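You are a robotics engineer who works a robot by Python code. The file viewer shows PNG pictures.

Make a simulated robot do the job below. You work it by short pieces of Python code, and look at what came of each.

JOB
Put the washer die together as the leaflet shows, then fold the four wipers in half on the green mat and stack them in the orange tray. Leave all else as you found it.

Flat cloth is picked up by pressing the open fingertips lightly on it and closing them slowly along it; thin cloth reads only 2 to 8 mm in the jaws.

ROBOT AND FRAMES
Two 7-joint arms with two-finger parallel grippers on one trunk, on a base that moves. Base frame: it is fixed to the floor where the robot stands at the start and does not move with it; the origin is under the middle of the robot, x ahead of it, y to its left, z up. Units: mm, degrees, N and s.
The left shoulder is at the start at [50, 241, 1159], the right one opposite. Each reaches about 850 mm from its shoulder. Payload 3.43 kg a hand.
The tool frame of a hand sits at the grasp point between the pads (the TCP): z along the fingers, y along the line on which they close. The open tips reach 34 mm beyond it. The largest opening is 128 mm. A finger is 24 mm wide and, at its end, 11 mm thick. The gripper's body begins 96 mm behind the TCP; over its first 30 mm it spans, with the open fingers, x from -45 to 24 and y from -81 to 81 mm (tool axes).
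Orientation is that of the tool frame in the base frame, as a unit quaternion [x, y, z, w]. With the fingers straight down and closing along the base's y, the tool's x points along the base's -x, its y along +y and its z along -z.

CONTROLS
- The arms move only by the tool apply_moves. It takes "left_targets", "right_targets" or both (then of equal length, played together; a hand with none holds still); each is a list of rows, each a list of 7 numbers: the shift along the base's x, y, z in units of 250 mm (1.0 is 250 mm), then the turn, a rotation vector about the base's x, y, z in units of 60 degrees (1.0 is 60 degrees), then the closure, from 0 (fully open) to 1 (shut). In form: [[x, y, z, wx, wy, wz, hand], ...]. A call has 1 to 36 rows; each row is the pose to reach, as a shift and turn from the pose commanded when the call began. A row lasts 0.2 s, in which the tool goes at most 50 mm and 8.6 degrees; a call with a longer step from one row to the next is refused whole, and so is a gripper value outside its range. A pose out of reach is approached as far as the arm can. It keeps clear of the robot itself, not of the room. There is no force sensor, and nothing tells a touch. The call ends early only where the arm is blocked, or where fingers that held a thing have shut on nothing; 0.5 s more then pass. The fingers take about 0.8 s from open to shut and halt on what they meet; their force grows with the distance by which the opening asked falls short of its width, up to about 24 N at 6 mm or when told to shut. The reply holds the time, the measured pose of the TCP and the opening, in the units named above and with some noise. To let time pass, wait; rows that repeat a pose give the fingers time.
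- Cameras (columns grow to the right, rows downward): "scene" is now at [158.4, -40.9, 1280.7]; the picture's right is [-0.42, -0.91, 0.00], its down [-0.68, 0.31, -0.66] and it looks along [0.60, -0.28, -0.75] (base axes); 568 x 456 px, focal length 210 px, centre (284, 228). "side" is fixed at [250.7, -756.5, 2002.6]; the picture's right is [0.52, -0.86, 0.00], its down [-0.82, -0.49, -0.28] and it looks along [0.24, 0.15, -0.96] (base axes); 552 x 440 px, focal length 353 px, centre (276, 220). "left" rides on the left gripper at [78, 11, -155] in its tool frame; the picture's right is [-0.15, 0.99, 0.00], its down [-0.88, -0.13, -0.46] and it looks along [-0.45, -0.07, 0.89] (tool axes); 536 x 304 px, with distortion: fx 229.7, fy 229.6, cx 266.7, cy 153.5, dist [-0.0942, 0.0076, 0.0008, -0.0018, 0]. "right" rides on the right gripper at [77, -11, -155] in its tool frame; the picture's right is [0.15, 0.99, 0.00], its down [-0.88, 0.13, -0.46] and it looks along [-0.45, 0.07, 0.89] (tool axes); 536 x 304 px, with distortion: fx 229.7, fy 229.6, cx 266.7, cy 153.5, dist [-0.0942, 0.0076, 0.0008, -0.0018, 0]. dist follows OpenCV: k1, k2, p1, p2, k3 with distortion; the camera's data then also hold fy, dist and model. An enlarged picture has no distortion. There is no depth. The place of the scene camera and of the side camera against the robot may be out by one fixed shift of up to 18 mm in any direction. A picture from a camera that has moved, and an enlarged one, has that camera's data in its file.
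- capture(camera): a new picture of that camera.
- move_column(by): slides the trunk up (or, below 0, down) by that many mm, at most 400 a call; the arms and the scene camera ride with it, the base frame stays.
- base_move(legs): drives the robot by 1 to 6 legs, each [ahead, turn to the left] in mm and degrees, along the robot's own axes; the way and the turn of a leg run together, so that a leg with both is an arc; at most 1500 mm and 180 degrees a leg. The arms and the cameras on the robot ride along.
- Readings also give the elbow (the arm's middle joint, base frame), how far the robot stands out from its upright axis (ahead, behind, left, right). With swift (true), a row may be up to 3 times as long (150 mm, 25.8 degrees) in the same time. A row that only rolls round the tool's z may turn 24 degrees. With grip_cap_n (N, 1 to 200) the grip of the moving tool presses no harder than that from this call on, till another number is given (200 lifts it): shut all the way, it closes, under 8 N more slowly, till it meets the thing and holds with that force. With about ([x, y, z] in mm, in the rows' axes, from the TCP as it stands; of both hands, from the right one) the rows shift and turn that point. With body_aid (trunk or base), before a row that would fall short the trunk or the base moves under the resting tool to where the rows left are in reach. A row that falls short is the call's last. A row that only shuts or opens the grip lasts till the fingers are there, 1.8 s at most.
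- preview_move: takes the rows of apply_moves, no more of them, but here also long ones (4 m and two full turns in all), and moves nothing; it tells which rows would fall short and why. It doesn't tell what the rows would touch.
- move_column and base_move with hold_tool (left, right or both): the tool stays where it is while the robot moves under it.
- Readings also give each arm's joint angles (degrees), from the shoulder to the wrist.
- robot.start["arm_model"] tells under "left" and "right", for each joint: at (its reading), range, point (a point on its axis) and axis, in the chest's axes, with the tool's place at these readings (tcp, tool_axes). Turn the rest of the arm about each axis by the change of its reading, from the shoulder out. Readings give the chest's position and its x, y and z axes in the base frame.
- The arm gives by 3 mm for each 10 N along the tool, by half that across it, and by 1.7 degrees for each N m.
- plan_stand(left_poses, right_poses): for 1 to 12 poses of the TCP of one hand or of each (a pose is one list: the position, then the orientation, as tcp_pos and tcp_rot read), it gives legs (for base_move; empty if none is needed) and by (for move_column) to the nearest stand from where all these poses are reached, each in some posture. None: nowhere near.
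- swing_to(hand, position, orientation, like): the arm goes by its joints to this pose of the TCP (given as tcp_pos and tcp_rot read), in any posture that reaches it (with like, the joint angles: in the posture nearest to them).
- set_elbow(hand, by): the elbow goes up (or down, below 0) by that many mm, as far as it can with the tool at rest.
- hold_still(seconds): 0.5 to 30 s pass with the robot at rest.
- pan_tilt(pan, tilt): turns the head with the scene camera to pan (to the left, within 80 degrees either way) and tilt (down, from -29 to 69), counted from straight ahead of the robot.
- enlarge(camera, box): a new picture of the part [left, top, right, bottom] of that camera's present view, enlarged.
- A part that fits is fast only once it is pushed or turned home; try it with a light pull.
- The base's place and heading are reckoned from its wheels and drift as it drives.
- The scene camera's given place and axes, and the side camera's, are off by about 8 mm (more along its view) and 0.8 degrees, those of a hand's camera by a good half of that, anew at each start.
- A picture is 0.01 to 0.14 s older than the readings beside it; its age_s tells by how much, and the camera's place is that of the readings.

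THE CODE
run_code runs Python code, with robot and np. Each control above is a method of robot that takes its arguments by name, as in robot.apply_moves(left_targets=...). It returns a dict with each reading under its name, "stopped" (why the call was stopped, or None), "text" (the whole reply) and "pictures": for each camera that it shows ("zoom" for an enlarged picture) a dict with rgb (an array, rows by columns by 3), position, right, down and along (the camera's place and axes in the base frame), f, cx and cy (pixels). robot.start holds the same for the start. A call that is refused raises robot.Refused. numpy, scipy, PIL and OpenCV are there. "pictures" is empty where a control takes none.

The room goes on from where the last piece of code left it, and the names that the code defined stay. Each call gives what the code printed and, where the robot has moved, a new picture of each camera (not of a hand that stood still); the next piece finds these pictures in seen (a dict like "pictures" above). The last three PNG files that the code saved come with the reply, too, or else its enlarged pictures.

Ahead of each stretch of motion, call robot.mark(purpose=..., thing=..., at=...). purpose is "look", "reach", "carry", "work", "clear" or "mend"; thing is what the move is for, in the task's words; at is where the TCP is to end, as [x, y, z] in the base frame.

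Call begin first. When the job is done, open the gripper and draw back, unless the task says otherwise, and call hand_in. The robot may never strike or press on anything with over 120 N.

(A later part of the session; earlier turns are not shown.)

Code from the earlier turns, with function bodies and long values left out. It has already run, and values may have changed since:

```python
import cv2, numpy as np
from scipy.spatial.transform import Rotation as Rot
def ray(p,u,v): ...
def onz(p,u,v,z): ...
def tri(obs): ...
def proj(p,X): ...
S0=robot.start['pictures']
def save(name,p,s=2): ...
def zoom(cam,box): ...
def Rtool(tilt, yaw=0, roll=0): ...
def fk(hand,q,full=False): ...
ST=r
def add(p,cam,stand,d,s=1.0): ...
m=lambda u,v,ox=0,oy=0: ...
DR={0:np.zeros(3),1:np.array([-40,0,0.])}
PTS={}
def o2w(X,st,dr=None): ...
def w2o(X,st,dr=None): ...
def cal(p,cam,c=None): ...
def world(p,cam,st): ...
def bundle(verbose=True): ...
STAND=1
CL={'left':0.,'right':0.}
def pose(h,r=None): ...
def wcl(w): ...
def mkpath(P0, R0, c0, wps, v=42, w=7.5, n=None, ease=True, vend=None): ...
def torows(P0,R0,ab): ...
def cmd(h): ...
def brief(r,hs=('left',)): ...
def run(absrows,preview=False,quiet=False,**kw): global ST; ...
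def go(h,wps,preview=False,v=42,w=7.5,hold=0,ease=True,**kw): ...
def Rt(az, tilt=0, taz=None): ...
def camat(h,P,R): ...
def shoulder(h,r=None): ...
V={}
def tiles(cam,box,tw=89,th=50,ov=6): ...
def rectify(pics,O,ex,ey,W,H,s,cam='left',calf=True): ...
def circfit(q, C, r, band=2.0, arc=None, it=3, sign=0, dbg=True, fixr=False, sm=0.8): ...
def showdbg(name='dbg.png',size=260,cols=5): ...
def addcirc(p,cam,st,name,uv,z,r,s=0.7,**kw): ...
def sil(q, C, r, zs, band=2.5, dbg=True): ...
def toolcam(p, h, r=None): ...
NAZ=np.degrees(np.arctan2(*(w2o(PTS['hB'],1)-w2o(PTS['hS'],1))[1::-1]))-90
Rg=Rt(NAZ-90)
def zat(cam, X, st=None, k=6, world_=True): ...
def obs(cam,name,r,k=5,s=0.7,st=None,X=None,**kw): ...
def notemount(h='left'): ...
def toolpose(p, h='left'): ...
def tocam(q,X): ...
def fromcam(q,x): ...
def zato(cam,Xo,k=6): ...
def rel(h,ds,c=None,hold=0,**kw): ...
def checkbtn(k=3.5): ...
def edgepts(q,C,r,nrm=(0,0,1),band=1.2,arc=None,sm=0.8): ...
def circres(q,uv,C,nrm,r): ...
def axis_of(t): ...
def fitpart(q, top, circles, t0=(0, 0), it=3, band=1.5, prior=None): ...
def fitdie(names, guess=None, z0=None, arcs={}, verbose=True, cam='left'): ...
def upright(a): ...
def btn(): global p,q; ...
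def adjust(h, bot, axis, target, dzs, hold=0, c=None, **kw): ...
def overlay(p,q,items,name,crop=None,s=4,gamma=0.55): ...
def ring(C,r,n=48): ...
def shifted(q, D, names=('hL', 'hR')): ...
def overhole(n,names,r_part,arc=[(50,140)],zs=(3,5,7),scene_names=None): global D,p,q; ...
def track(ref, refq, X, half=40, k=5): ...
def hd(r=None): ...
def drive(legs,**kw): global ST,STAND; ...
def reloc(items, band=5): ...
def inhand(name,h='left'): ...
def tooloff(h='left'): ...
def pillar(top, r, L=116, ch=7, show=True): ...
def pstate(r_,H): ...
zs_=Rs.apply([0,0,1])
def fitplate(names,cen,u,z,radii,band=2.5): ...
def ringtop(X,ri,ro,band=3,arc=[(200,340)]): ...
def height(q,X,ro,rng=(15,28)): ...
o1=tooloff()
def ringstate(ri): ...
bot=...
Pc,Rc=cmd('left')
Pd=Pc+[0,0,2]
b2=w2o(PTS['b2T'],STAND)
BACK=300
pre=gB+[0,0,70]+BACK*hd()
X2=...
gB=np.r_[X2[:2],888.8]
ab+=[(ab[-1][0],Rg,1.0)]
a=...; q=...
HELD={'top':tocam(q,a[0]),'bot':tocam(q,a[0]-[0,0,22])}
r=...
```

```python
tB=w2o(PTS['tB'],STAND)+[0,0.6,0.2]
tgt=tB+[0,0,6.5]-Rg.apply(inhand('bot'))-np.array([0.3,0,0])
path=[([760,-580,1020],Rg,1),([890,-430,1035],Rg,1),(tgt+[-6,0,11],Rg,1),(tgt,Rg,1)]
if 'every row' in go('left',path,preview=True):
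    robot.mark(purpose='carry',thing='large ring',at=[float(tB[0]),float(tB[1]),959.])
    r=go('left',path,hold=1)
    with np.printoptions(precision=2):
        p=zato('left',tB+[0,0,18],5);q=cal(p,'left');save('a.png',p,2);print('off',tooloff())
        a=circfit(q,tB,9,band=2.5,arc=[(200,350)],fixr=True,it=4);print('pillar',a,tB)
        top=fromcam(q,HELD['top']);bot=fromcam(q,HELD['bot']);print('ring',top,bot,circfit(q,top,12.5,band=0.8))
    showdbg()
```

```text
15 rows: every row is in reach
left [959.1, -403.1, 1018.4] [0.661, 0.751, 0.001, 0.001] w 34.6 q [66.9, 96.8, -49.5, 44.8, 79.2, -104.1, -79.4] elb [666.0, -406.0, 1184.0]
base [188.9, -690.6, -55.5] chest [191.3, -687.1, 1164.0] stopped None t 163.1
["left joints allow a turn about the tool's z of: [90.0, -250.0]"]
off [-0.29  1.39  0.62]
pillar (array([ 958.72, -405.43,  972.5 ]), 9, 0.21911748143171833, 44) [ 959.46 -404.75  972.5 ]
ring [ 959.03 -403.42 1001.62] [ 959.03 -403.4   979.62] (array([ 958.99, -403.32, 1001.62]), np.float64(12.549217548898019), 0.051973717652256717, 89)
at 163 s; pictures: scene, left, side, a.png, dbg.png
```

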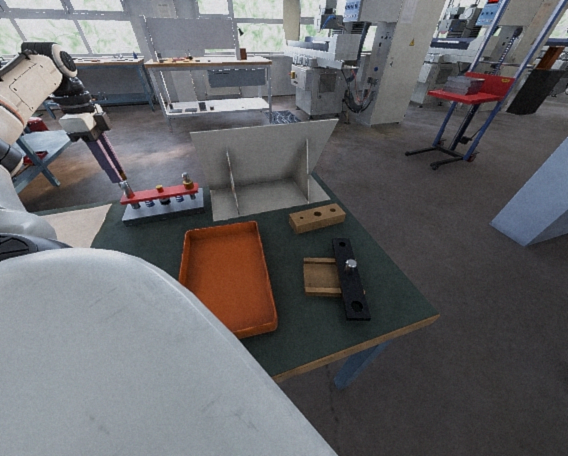

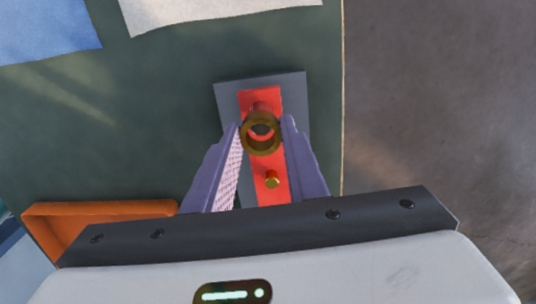

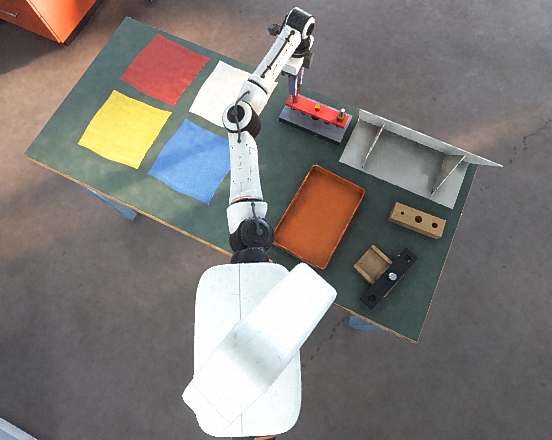

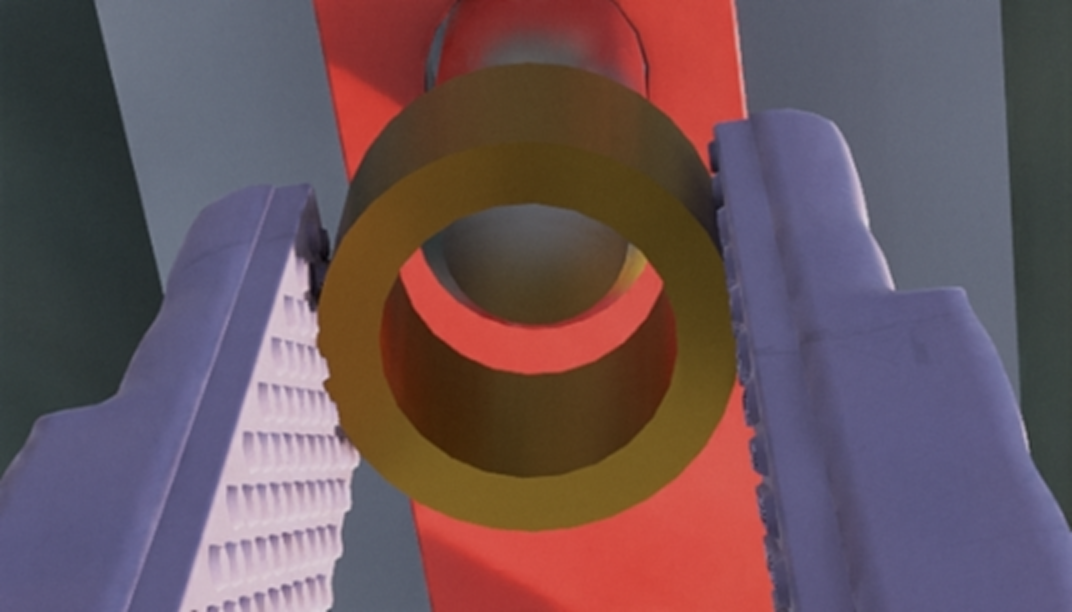

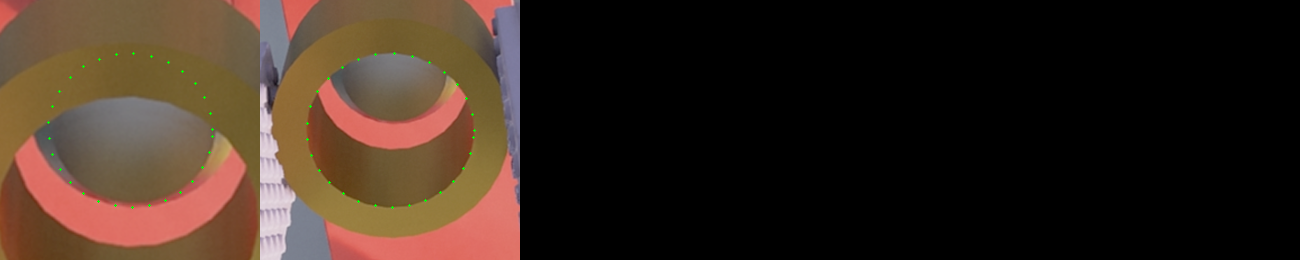

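```python
robot.mark(purpose='carry',thing='large ring',at=[float(tB[0]),float(tB[1]),959.])
r=rel('left',[[0.1,-0.7,z] for z in(-2,-5.5,-9.5,-14,-18.5,-22)]);o1=tooloff();print(o1)
bot=ringstate(12.5)
if o1[2]<1.8:
    dz=bot[2]-920.2+0.8
    r=rel('left',[[0,0,-dz*f] for f in(0.1,0.3,0.52,0.74,0.9,0.98,1)]);o2=tooloff();print(o2);bot=ringstate(12.5)
```

```text
left [958.5, -404.2, 996.3] [0.661, 0.751, 0.001, 0.001] w 34.6 q [66.0, 98.7, -57.1, 47.0, 86.3, -99.0, -77.9] elb [661.0, -400.0, 1186.0]
base [188.9, -690.6, -55.5] chest [191.3, -687.0, 1164.0] stopped None t 164.5
["left joints allow a turn about the tool's z of: [90.0, -250.0]"]
[-0.9  0.9  0.5]
ring top [ 958.55 -404.59  979.51] bot [ 958.53 -404.56  957.51]
left [959.1, -404.5, 959.9] [0.661, 0.751, 0.0, 0.001] w 34.6 q [64.9, 99.7, -66.6, 48.4, 94.0, -91.5, -77.4] elb [658.0, -396.0, 1186.0]
base [189.0, -690.6, -55.5] chest [191.0, -687.2, 1164.0] stopped None t 166.1
["left joints allow a turn about the tool's z of: [90.0, -250.0]"]
[-0.3  0.5  2.2]
ring top [ 959.09 -405.03  943.12] bot [ 959.1  -405.04  921.12]
at 166 s; pictures: scene, left, side, a.png
```

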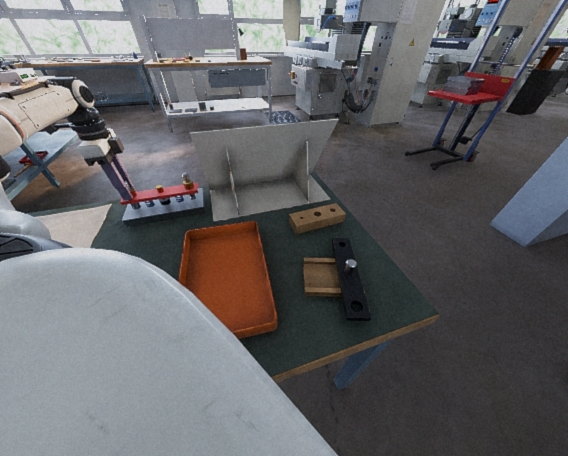

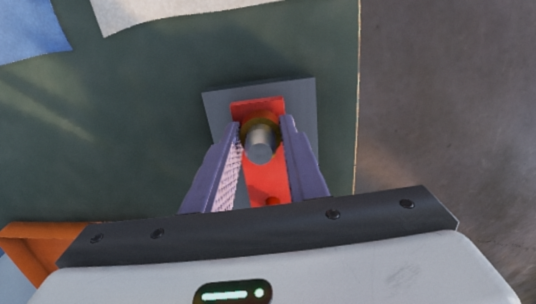

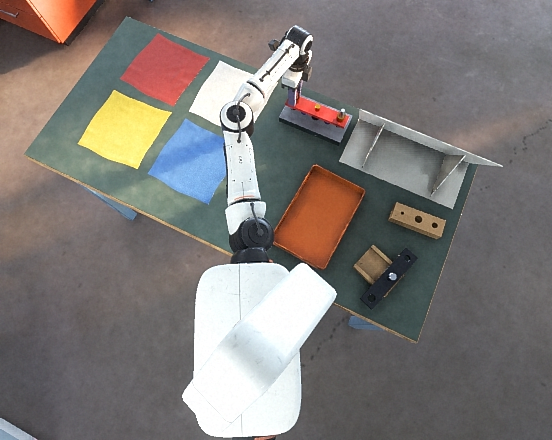

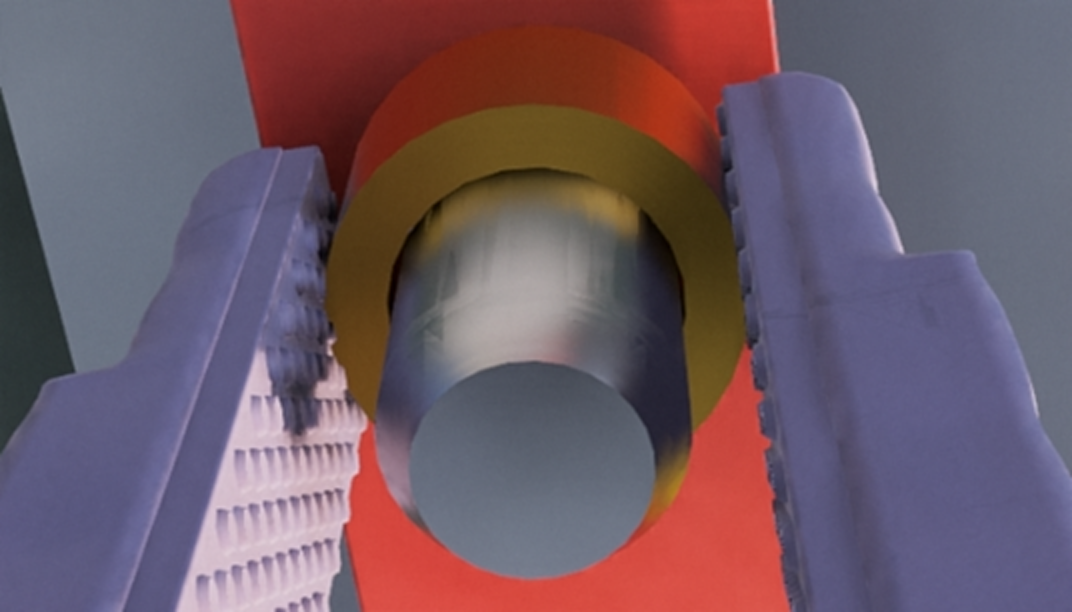

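```python
robot.mark(purpose='clear',thing='large ring',at=[935.,-450.,1030.])
Pc,Rc=cmd('left');Pd=Pc+[0,0,2]
r=run({'left':[(Pd,Rc,1),(Pd,Rc,wcl(52))]+mkpath(Pd,Rc,wcl(52),[(Pd+[0,0,48],Rc,None),(Pd+[-14,-45,80],Rg,wcl(62))],v=35)},quiet=True)
with np.printoptions(precision=2):
    tB=pillar(np.array([959.1,-405,972.6]),12);print('tB',tB)
    tS=w2o(PTS['tS'],STAND);pp=zato('left',tS,6);print('tS',circfit(cal(pp,'left'),tS,6,band=2.5),tS)
    X=w2o(PTS['RC'],STAND)+[0,0,20];pp=zato('left',X,6);print('punch',circfit(cal(pp,'left'),X,9,band=1.5),X)
showdbg()
v=w2o(PTS['blkS'],STAND)-w2o(PTS['blkB'],STAND);azK=np.degrees(np.arctan2(v[1],v[0]));cK=(w2o(PTS['blkS'],STAND)+w2o(PTS['blkB'],STAND))/2;Rk=Rt(azK);print(azK,cK)
path=[([790,-590,1040],Rt(NAZ-85),None),([670,-800,1025],Rt(-42),None),([cK[0],cK[1],972],Rk,wcl(66))]
if 'every row' in go('left',path,preview=True):
    robot.mark(purpose='reach',thing='black plate',at=[float(cK[0]),float(cK[1]),899.])
    r=go('left',path)
    with np.printoptions(precision=2):
        cK,uK=fitplate('BS',cK,v/np.linalg.norm(v),881.5,[12.8,9.8])
    showdbg('dbg2.png')
```

```text
tB [ 959.29 -405.07  971.98]
tS (array([ 978.33, -580.93,  972.8 ]), np.float64(5.23030525565166), 0.2823431240667843, 76) [ 978.83 -580.71  972.8 ]
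punch (array([ 968.83, -493.02,  940.2 ]), np.float64(8.99109193058709), 0.03073599209380875, 90) [ 968.93 -493.41  940.2 ]
-13.211566402443987 [ 585.7 -982.7  881.3]
18 rows: every row is in reach
left [585.4, -981.6, 972.8] [0.117, 0.993, 0.0, -0.001] w 66.6 q [85.2, 36.4, -75.6, 99.2, 88.1, -102.1, 104.4] elb [705.0, -713.0, 1147.0]
base [188.9, -690.6, -55.5] chest [191.3, -687.1, 1163.5] stopped None t 172.8
["left joints allow a turn about the tool's z of: [270.0, -70.0]"]
   B (array([ 500.16, -961.27,  881.5 ]), np.float64(13.016349442110428), 0.1637965798335978, 90)
   S (array([  671.5 , -1001.44,   881.5 ]), np.float64(9.808195725374262), 0.14012152469080963, 89)
plate [ 585.83 -981.36  881.48] az -13.19 [ 0. -0.  0.  0.]
at 173 s; pictures: scene, left, side, dbg.png, dbg2.png
```

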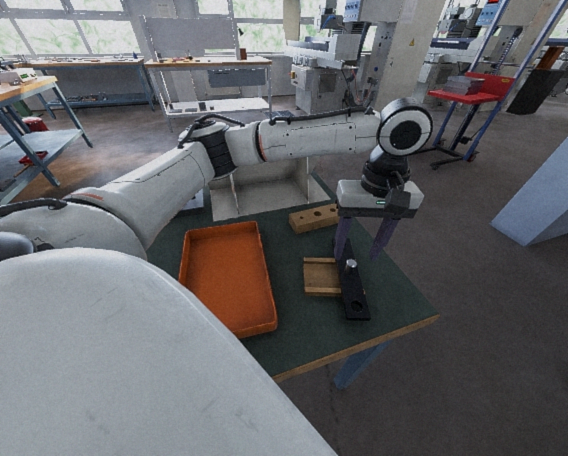

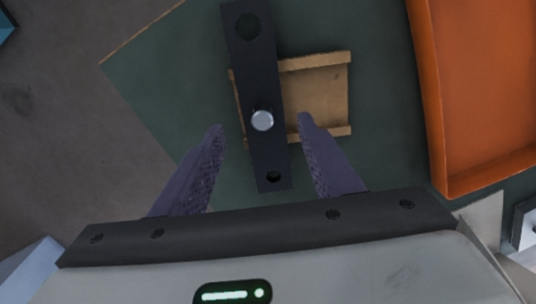

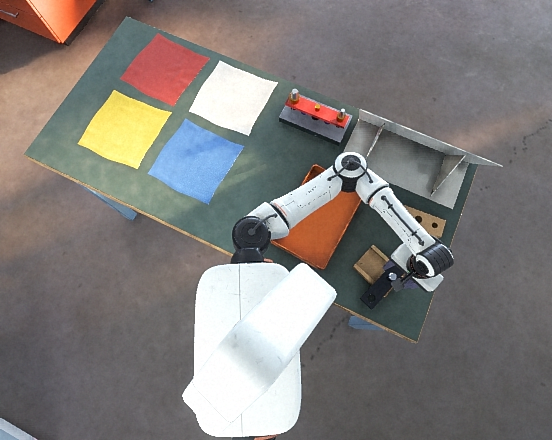

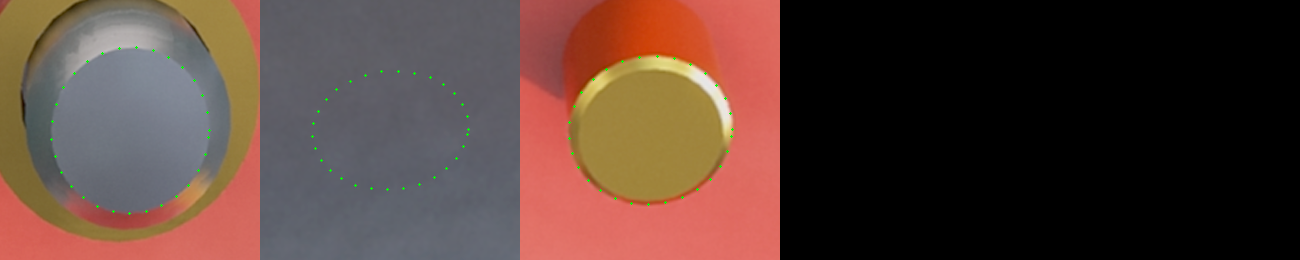

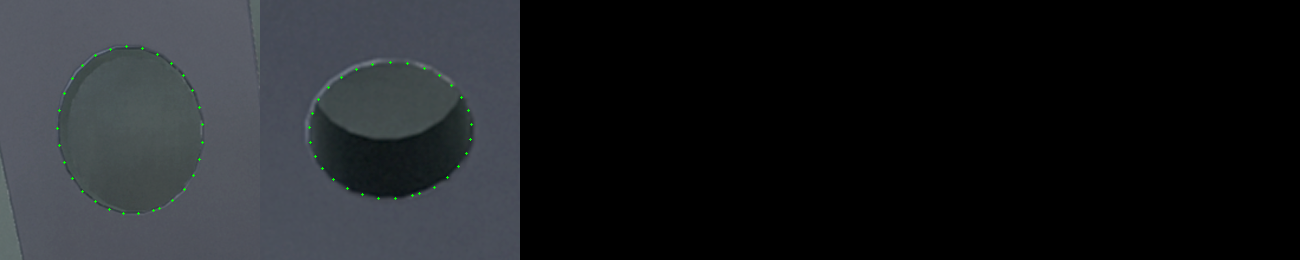

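```python
gK=np.r_[cK[:2]+[0.2,-0.3],899.]
robot.mark(purpose='reach',thing='black plate',at=[float(v) for v in gK])
ab=mkpath(*cmd('left'),CL['left'],[(gK,Rk,wcl(59))],v=28);ab+=[(ab[-1][0],Rk,1.0)]
r=run({'left':ab})
with np.printoptions(precision=2):
    X=cK+[0,0,33];pp=zato('left',X,5);q=cal(pp,'left');cc=circfit(q,X,9,band=1.5);print('shank',cc,tooloff())
    qb=cal(zato('left',cK-88*uK,4),'left');cb=circfit(qb,cK-88*uK,12.9,band=1.5);print(cb,cK-88*uK)
HELD={'sh':tocam(q,cc[0]),'B':tocam(q,cb[0]),'C':tocam(q,cb[0]+88*uK),'S':tocam(q,cb[0]+176*uK)}
tS=np.array([978.7,-580.3,972.6]);mid=(tB+tS)/2;vv=tS-tB;azD=np.degrees(np.arctan2(vv[1],vv[0]));print(mid,azD)
Rd=Rt(azD+(azK+13.19))
tgt=mid+[0,0,14+4.5]-Rd.apply(inhand('C'))-np.array([-0.3,0.4,0])
path=[(gK+[2,3,55],Rk,1),([660,-770,1018],Rt(-45),1),([800,-540,1032],Rt(-77),1),([900,-500,1030],Rd,1),(tgt+[-5,0,12],Rd,1),(tgt,Rd,1)]
if r['left_width']>44 and np.linalg.norm(cb[0]-(cK-88*uK))<2 and 'every row' in go('left',path,preview=True):
    robot.mark(purpose='carry',thing='black plate',at=[float(mid[0]),float(mid[1]),974.])
    r=go('left',path,v=36,w=6.5,hold=1)
    with np.printoptions(precision=2):
        print('off',tooloff())
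        p=robot.capture(camera='left')['pictures']['left'];q=cal(p,'left');C,B,S,SH=[fromcam(q,HELD[k]) for k in ('C','B','S','sh')];print('pred',B,C,S,SH)
        qc=cal(zato('left',SH,5),'left');print(circfit(qc,SH,9,band=1.5));pb_=zato('left',B,4);qb=cal(pb_,'left');print(circfit(qb,B,12.9,band=1.5),'pillar',circfit(qb,tB,9,band=2),tB,tS)
        ps=zato('scene',mid,2.4);qs=dict(cal(ps,'scene'));qs['position']=qs['position']-np.array([-0.9,-1.3,0])
        overlay(ps,qs,[(ring(B,12.8,16),(255,255,0)),(ring(S,9.8,16),(255,255,0))],'b.png',(110,130,470,350),4)
showdbg()
```

```text
left [585.5, -980.2, 900.2] [0.117, 0.993, 0.001, 0.0] w 47.9 q [78.8, 37.4, -80.3, 99.9, 81.7, -94.4, 103.8] elb [704.0, -705.0, 1117.0]
base [188.9, -690.6, -55.5] chest [191.2, -687.1, 1163.5] stopped None t 175.4
["left joints allow a turn about the tool's z of: [270.0, -70.0]"]
shank (array([ 586.49, -981.08,  914.48]), np.float64(9.061294119344025), 0.0239745083233177, 79) [-0.34  1.33  1.27]
(array([ 500.33, -960.64,  881.48]), np.float64(13.01205288844856), 0.17621837712379723, 90) [ 500.15 -961.27  881.48]
[ 969.  -492.7  972.3] -83.67980025505682
20 rows: every row is in reach
left [969.7, -490.0, 1010.0] [0.667, 0.745, 0.0, -0.001] w 47.8 q [68.7, 90.5, -49.3, 52.0, 77.8, -105.5, -67.9] elb [684.0, -431.0, 1172.0]
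base [188.9, -690.6, -55.5] chest [192.6, -686.8, 1164.2] stopped None t 180.6
["left joints allow a turn about the tool's z of: [100.0, -240.0]"]
off [0.52 2.06 0.49]
pred [ 959.65 -403.58  991.42] [ 969.8  -490.99  991.28] [ 979.96 -578.4   991.13] [ 969.71 -491.61 1024.28]
(array([ 969.72, -491.72, 1024.28]), np.float64(9.044155449757941), 0.022281300098043914, 84)
(array([ 959.49, -403.61,  991.42]), np.float64(12.860999694055373), 0.15640717621336, 89) pillar (array([ 959.18, -405.07,  971.98]), np.float64(9.017149617270565), 0.03820662820828769, 88) [ 959.29 -405.07  971.98] [ 978.7 -580.3  972.6]
at 181 s; pictures: scene, left, side, b.png, dbg.png
```

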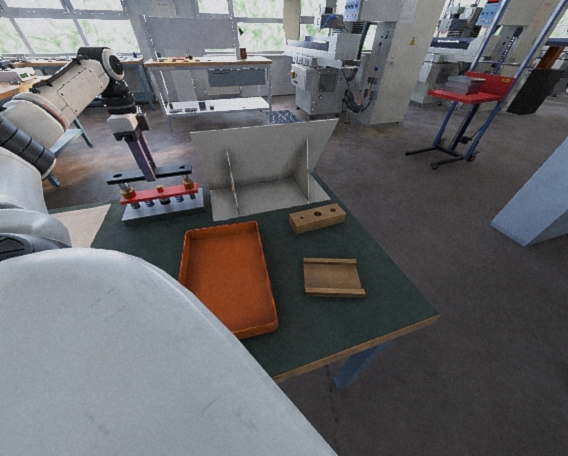

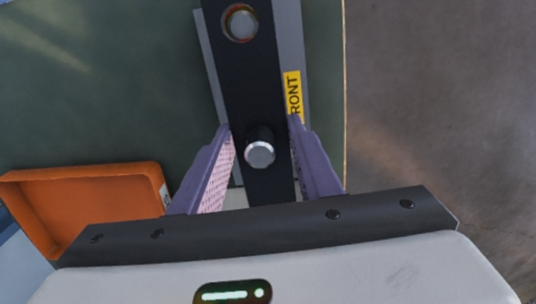

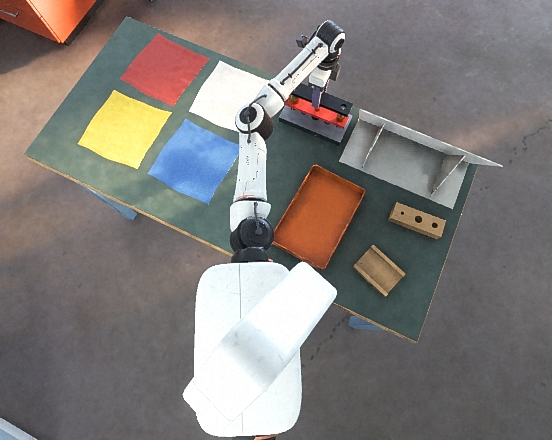

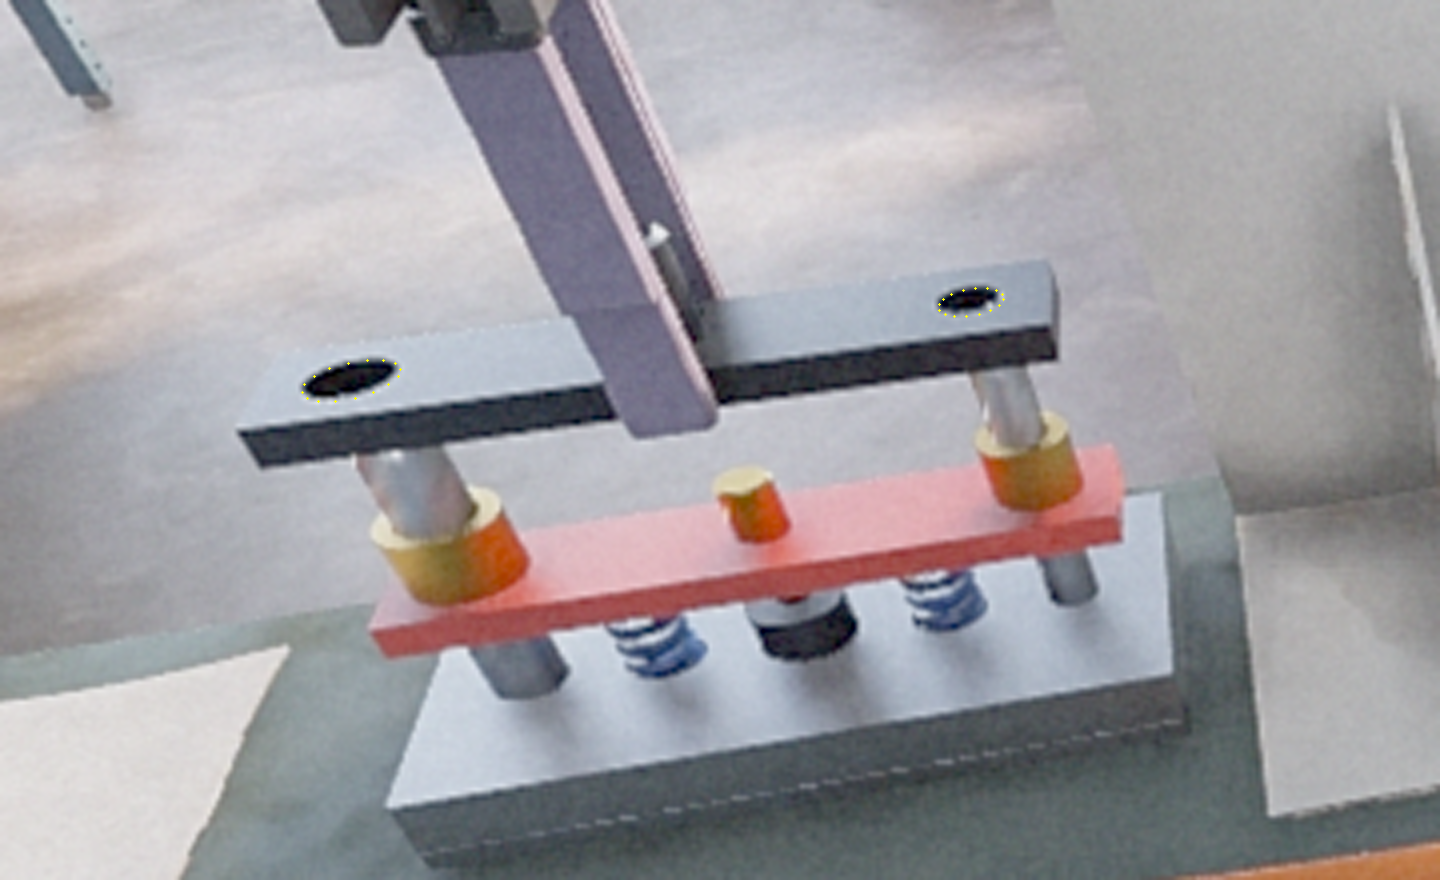

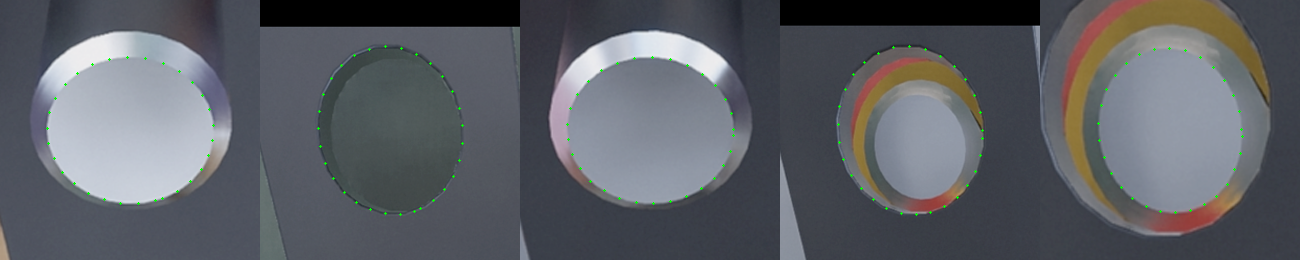

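```python
robot.mark(purpose='carry',thing='black plate',at=[float(mid[0]),float(mid[1]),975.])
Pc,Rc=cmd('left');Rn=Rot.from_euler('z',-0.28,degrees=True)*Rc
r=run({'left':[(Pc+[-0.7,-1.1,z],Rn,1) for z in(-1.5,-4,-7.5,-11.5,-15.5,-19)]});o1=tooloff();print(o1)
if o1[2]<1.8:
    r=rel('left',[[0,0,z] for z in(-3,-8,-12.5,-15.5,-16.8)]);o2=tooloff();print(o2)
with np.printoptions(precision=2):
    p=robot.capture(camera='left')['pictures']['left'];q=cal(p,'left');C,B,S=[fromcam(q,HELD[k]) for k in 'CBS'];print('pred',B,C,S)
    ps=zato('scene',mid-[0,0,40],2.4);save('b.png',ps['rgb'][110:330,110:470],4)
```

```text
left [968.4, -492.7, 991.8] [0.67, 0.743, -0.001, -0.002] w 47.8 q [65.7, 92.0, -52.4, 53.8, 82.7, -101.4, -67.0] elb [681.0, -426.0, 1173.0]
base [188.9, -690.6, -55.5] chest [192.5, -686.8, 1164.2] stopped None t 183.0
["left joints allow a turn about the tool's z of: [100.0, -230.0]"]
[-0.2  0.5  1.3]
left [967.9, -492.5, 975.2] [0.669, 0.743, -0.001, -0.001] w 47.9 q [63.4, 93.1, -55.3, 54.8, 86.5, -97.6, -66.4] elb [678.0, -422.0, 1175.0]
base [188.9, -690.6, -55.5] chest [192.3, -686.8, 1164.2] stopped None t 184.3
["left joints allow a turn about the tool's z of: [100.0, -230.0]"]
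[-0.6  0.6  1.4]
pred [ 958.5  -406.16  956.3 ] [ 967.92 -493.65  956.4 ] [ 977.35 -581.14  956.49]
at 184 s; pictures: scene, left, side, b.png
```

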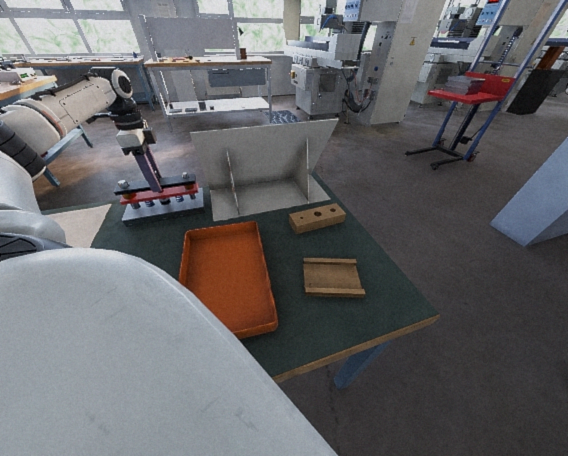

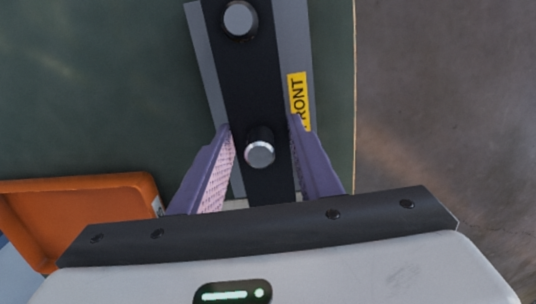

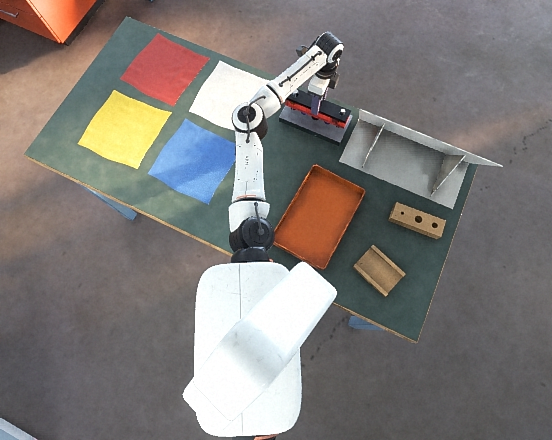

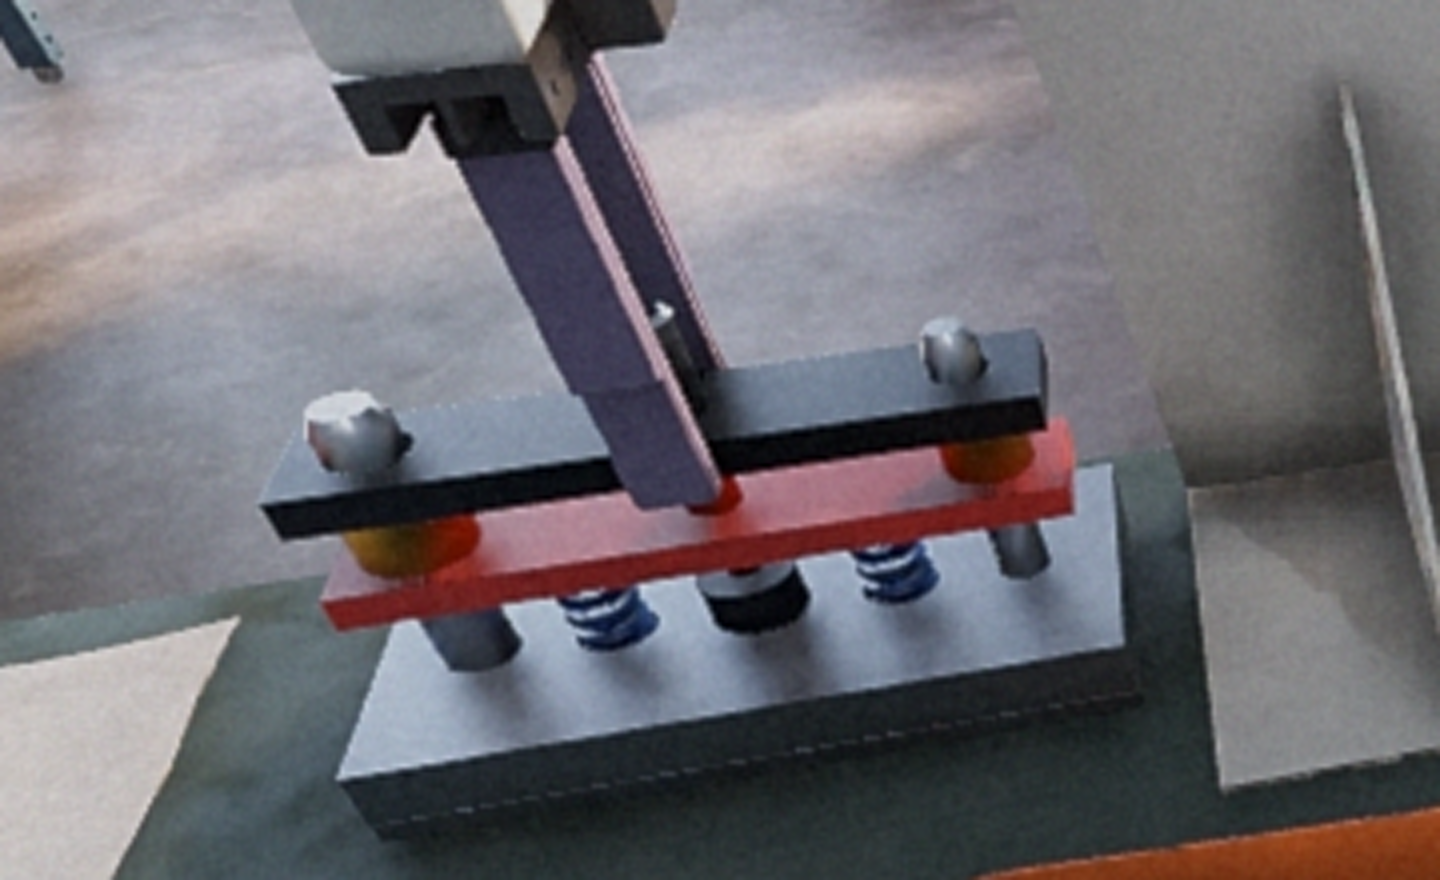

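```python
robot.mark(purpose='clear',thing='black plate',at=[880.,-470.,1050.])
Pc,Rc=cmd('left');Pd=Pc+[0,0,0.5]
r=run({'left':[(Pd,Rc,wcl(68))]+mkpath(Pd,Rc,wcl(68),[(Pd+[0,0,48],Rc,None),([890,-470,1052],Rc,None)],v=35)})
ps=zato('scene',mid-[0,0,40],3.2);save('a.png',ps['rgb'][70:380,50:520],3)
pl=zato('left',mid-[0,0,40],1.8);save('b.png',pl,2.4)
pd=zoom('side',[65,20,295,215]);save('c.png',pd,2.4);V['cloths0']=pd
```

```text
left [887.7, -469.5, 1053.7] [0.669, 0.743, 0.0, 0.0] w 67.9 q [69.9, 109.3, -55.4, 77.4, 93.1, -106.5, -57.8] elb [621.0, -360.0, 1203.0]
base [188.9, -690.6, -55.5] chest [191.3, -687.2, 1162.7] stopped None t 186.6
["left joints allow a turn about the tool's z of: [110.0, -230.0]"]
at 187 s; pictures: scene, left, side, a.png, b.png, c.png
```

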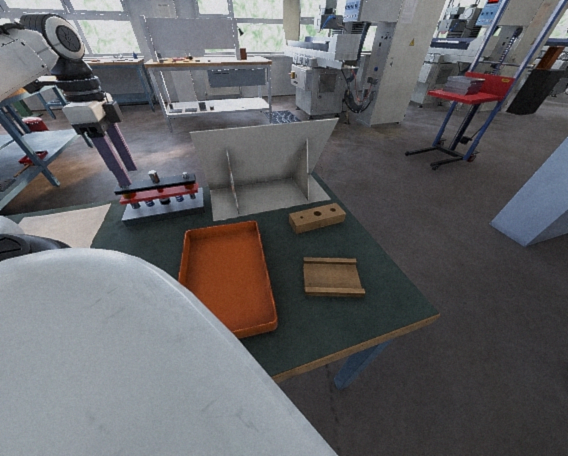

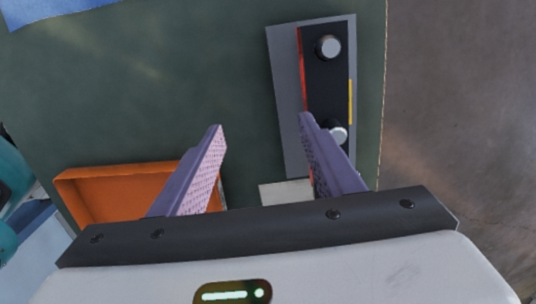

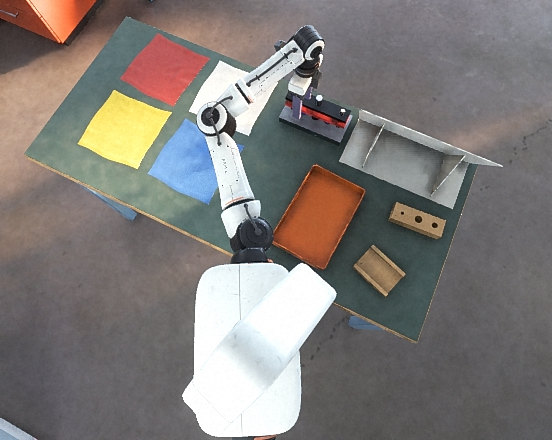

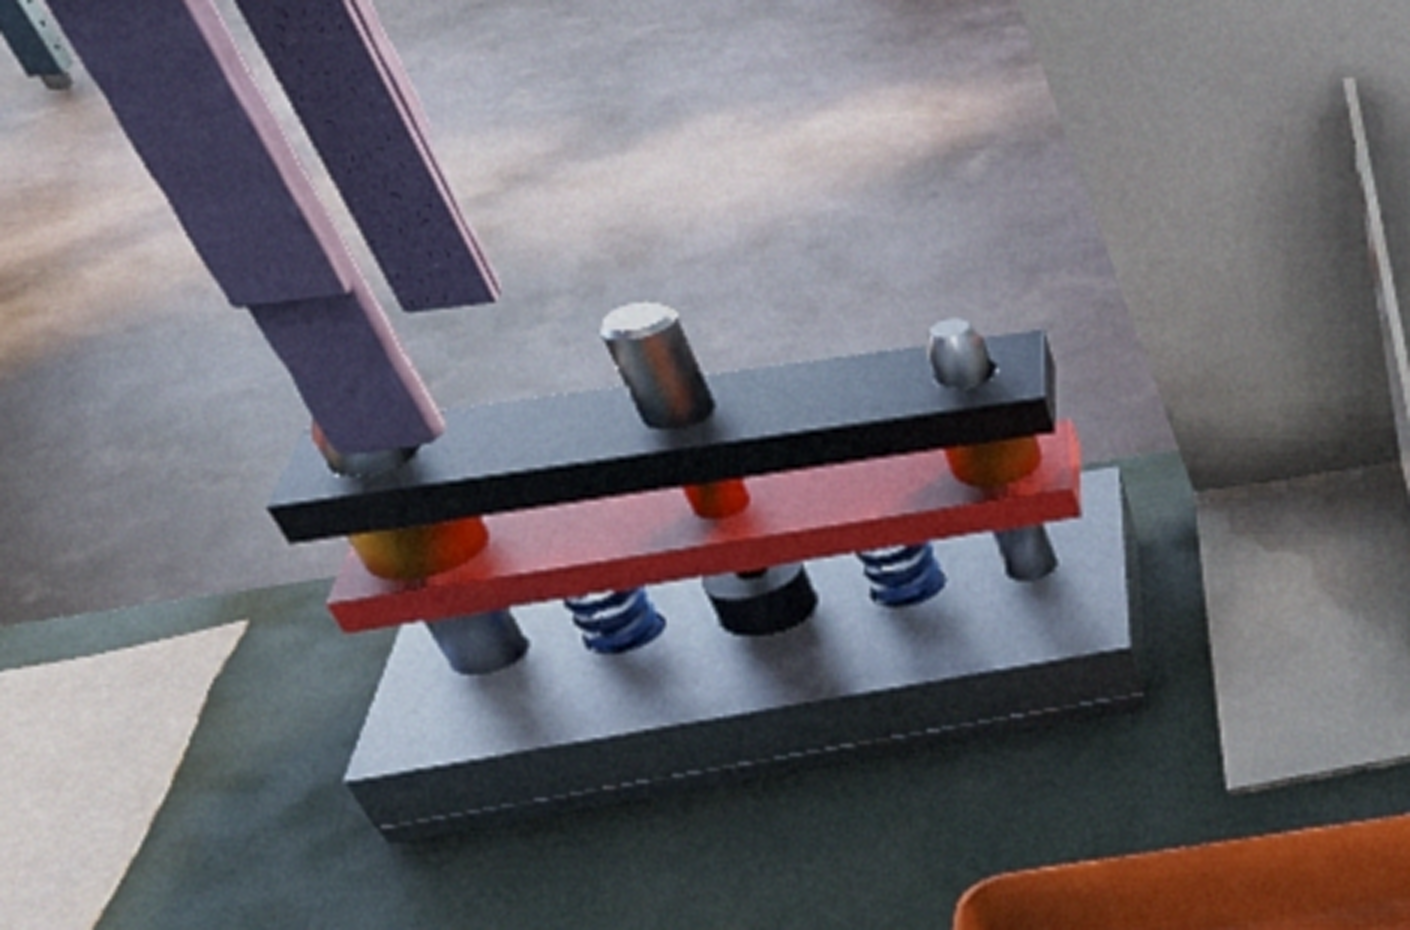

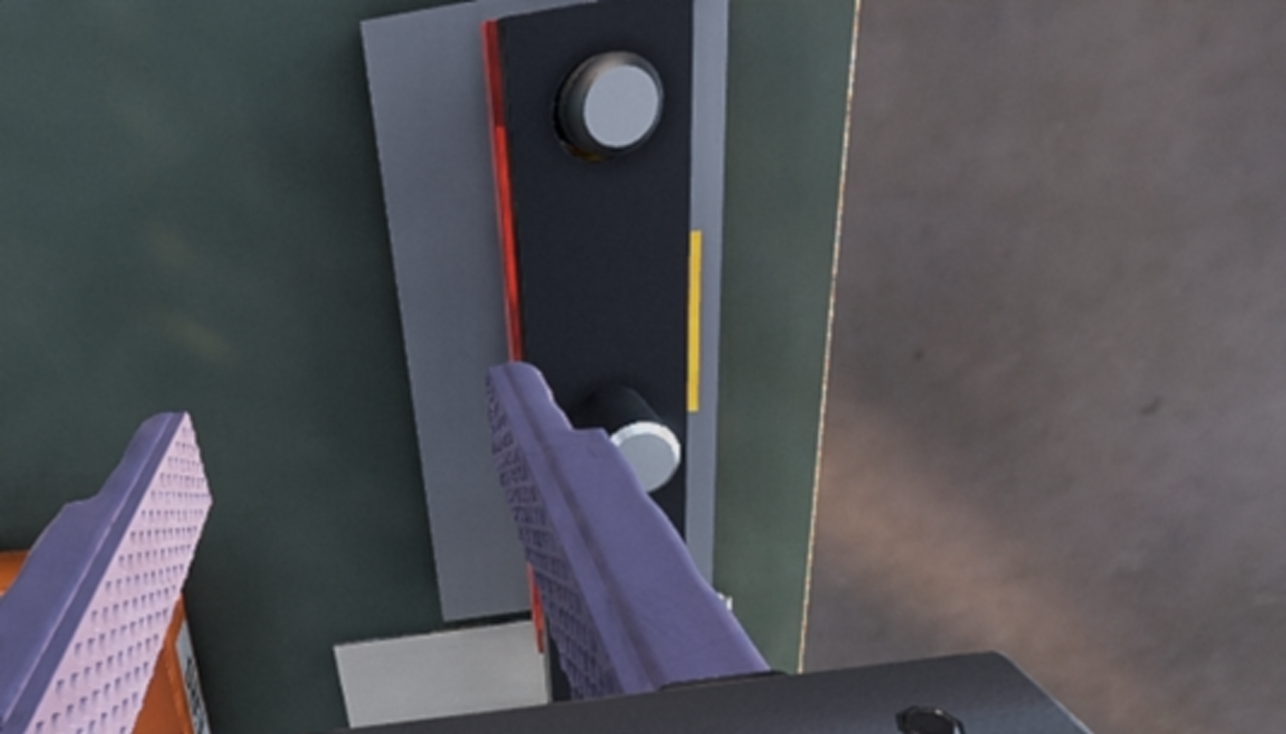

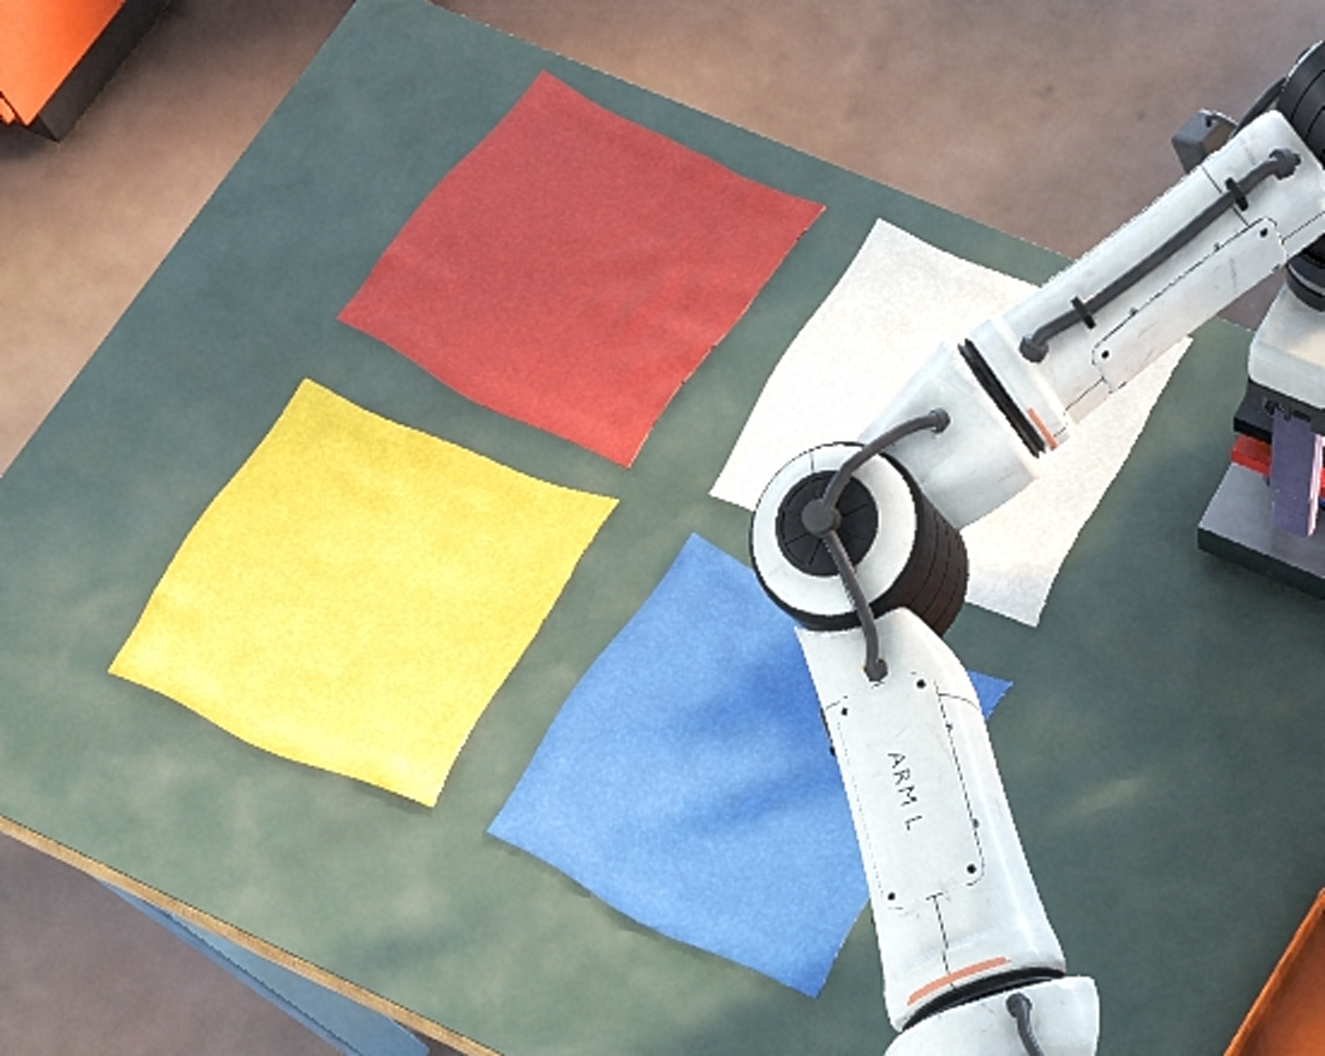

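```python
TO=PTS['t_NL'].copy();tT=PTS['t_NL']-PTS['tNR'];tT[2]=0;tT/=np.linalg.norm(tT);tN=np.array([tT[1],-tT[0],0]);TO=TO-tT*TO[1]/tT[1];TO[2]=0;TAZ=np.degrees(np.arctan2(tN[1],tN[0]));print(TO,TAZ)
def w2t(X): X=np.array(X,float)-TO;return np.stack([X@tN,X@tT,X[...,2]],-1)
def t2w(X): X=np.array(X,float);return TO+X[...,0:1]*tN+X[...,1:2]*tT+X[...,2:3]*np.array([0,0,1.])
def t2o(X): return w2o(t2w(X),STAND)
def o2t(X): return w2t(o2w(X,STAND))
def topview(p,cam,st,box,z=852,s=2.0,grid=50,pts=()):
    # picture flattened on height z: far side up, +s to the left; box=(d0,d1,s0,s1)
    d0,d1,s0,s1=box;ps=p if isinstance(p,list) else [p]
    im=rectify([world(x,cam,st) for x in ps],t2w([d1,s1,z]),-tT,-tN,s1-s0,d1-d0,s,calf=False).copy()
    if grid:
        for d in range(int(np.ceil(d0/grid))*grid,int(d1),grid):
            y=int((d1-d)*s);cv2.line(im,(0,y),(12,y),(255,255,255),1);cv2.putText(im,str(d),(14,y+4),0,0.4,(255,255,255),1)
            for ss in range(int(np.ceil(s0/grid))*grid,int(s1),grid): cv2.circle(im,(int((s1-ss)*s),y),1,(0,0,0),-1)
        for ss in range(int(np.ceil(s0/grid))*grid,int(s1),grid):
            x=int((s1-ss)*s);cv2.line(im,(x,0),(x,10),(255,255,255),1);cv2.putText(im,str(ss),(x-14,22),0,0.4,(255,255,255),1)
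    for d,ss in pts: cv2.drawMarker(im,(int((s1-ss)*s),int((d1-d)*s)),(255,0,255),0,8,1)
    return im
save('a.png',topview(S0['side'],'side',0,(-50,730,-1200,350),s=1.0,grid=100),1)
wsd=world(S0['side'],'side',0);q=world(V['cloths0'],'side',0)
CLOTH={'yellow':[(108,670),(434,806),(619,499),(305,378)],'red':[(337,319),(630,467),(825,208),(544,71)],'blue':[(487,832),(817,997),(1013,682),(694,533)],'white':[(709,494),(1038,627),(1193,339),(879,218)]}
for k,c in CLOTH.items():
    CLOTH[k]=np.array([w2t(onz(q,u/2.4-.3,v/2.4-.3,853))[:2] for u,v in c]);print(k,CLOTH[k].tolist().__repr__()[:0],CLOTH[k].round(0).tolist(),np.linalg.norm(CLOTH[k]-np.roll(CLOTH[k],-1,0),axis=1))
print('robot',o2t(np.r_[ST['chest position']]),ST['robot x, y, heading'][2]+DR[STAND][2]-TAZ,'die',w2t(PTS['dNL']),w2t(PTS['dNR']),'legs',w2t([514,-1097,0]),w2t([363,275,0]))
tz=zoom('side',[262,158,376,276]);ts=zoom('scene',[165,210,300,350]);save('b.png',np.hstack([tz['rgb'],ts['rgb'][:440]]),1.5)
```

```text
[307.2   0.    0. ] 5.726666552613982
yellow  [[117.0, 172.0], [126.0, -78.0], [377.0, -72.0], [367.0, 177.0]] [250.4 251.4 249.2 250.2]
red  [[418.0, 183.0], [403.0, -66.0], [650.0, -85.0], [668.0, 162.0]] [249.7 248.  247.6 250.8]
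blue  [[125.0, -119.0], [118.0, -368.0], [369.0, -380.0], [376.0, -132.0]] [249.2 251.7 248.8 251.5]
white  [[407.0, -126.0], [413.0, -377.0], [663.0, -374.0], [659.0, -125.0]] [251.1 250.3 249.  251.5]
robot [-219.6 -676.5 1162.7] -61.628779147627405 die [ 514.9 -448.3  876.8] [ 515.7 -688.   876.4] legs [   96.3 -1112.2     0. ] [ 83.  268.1   0. ]
at 187 s; pictures: a.png, b.png
```

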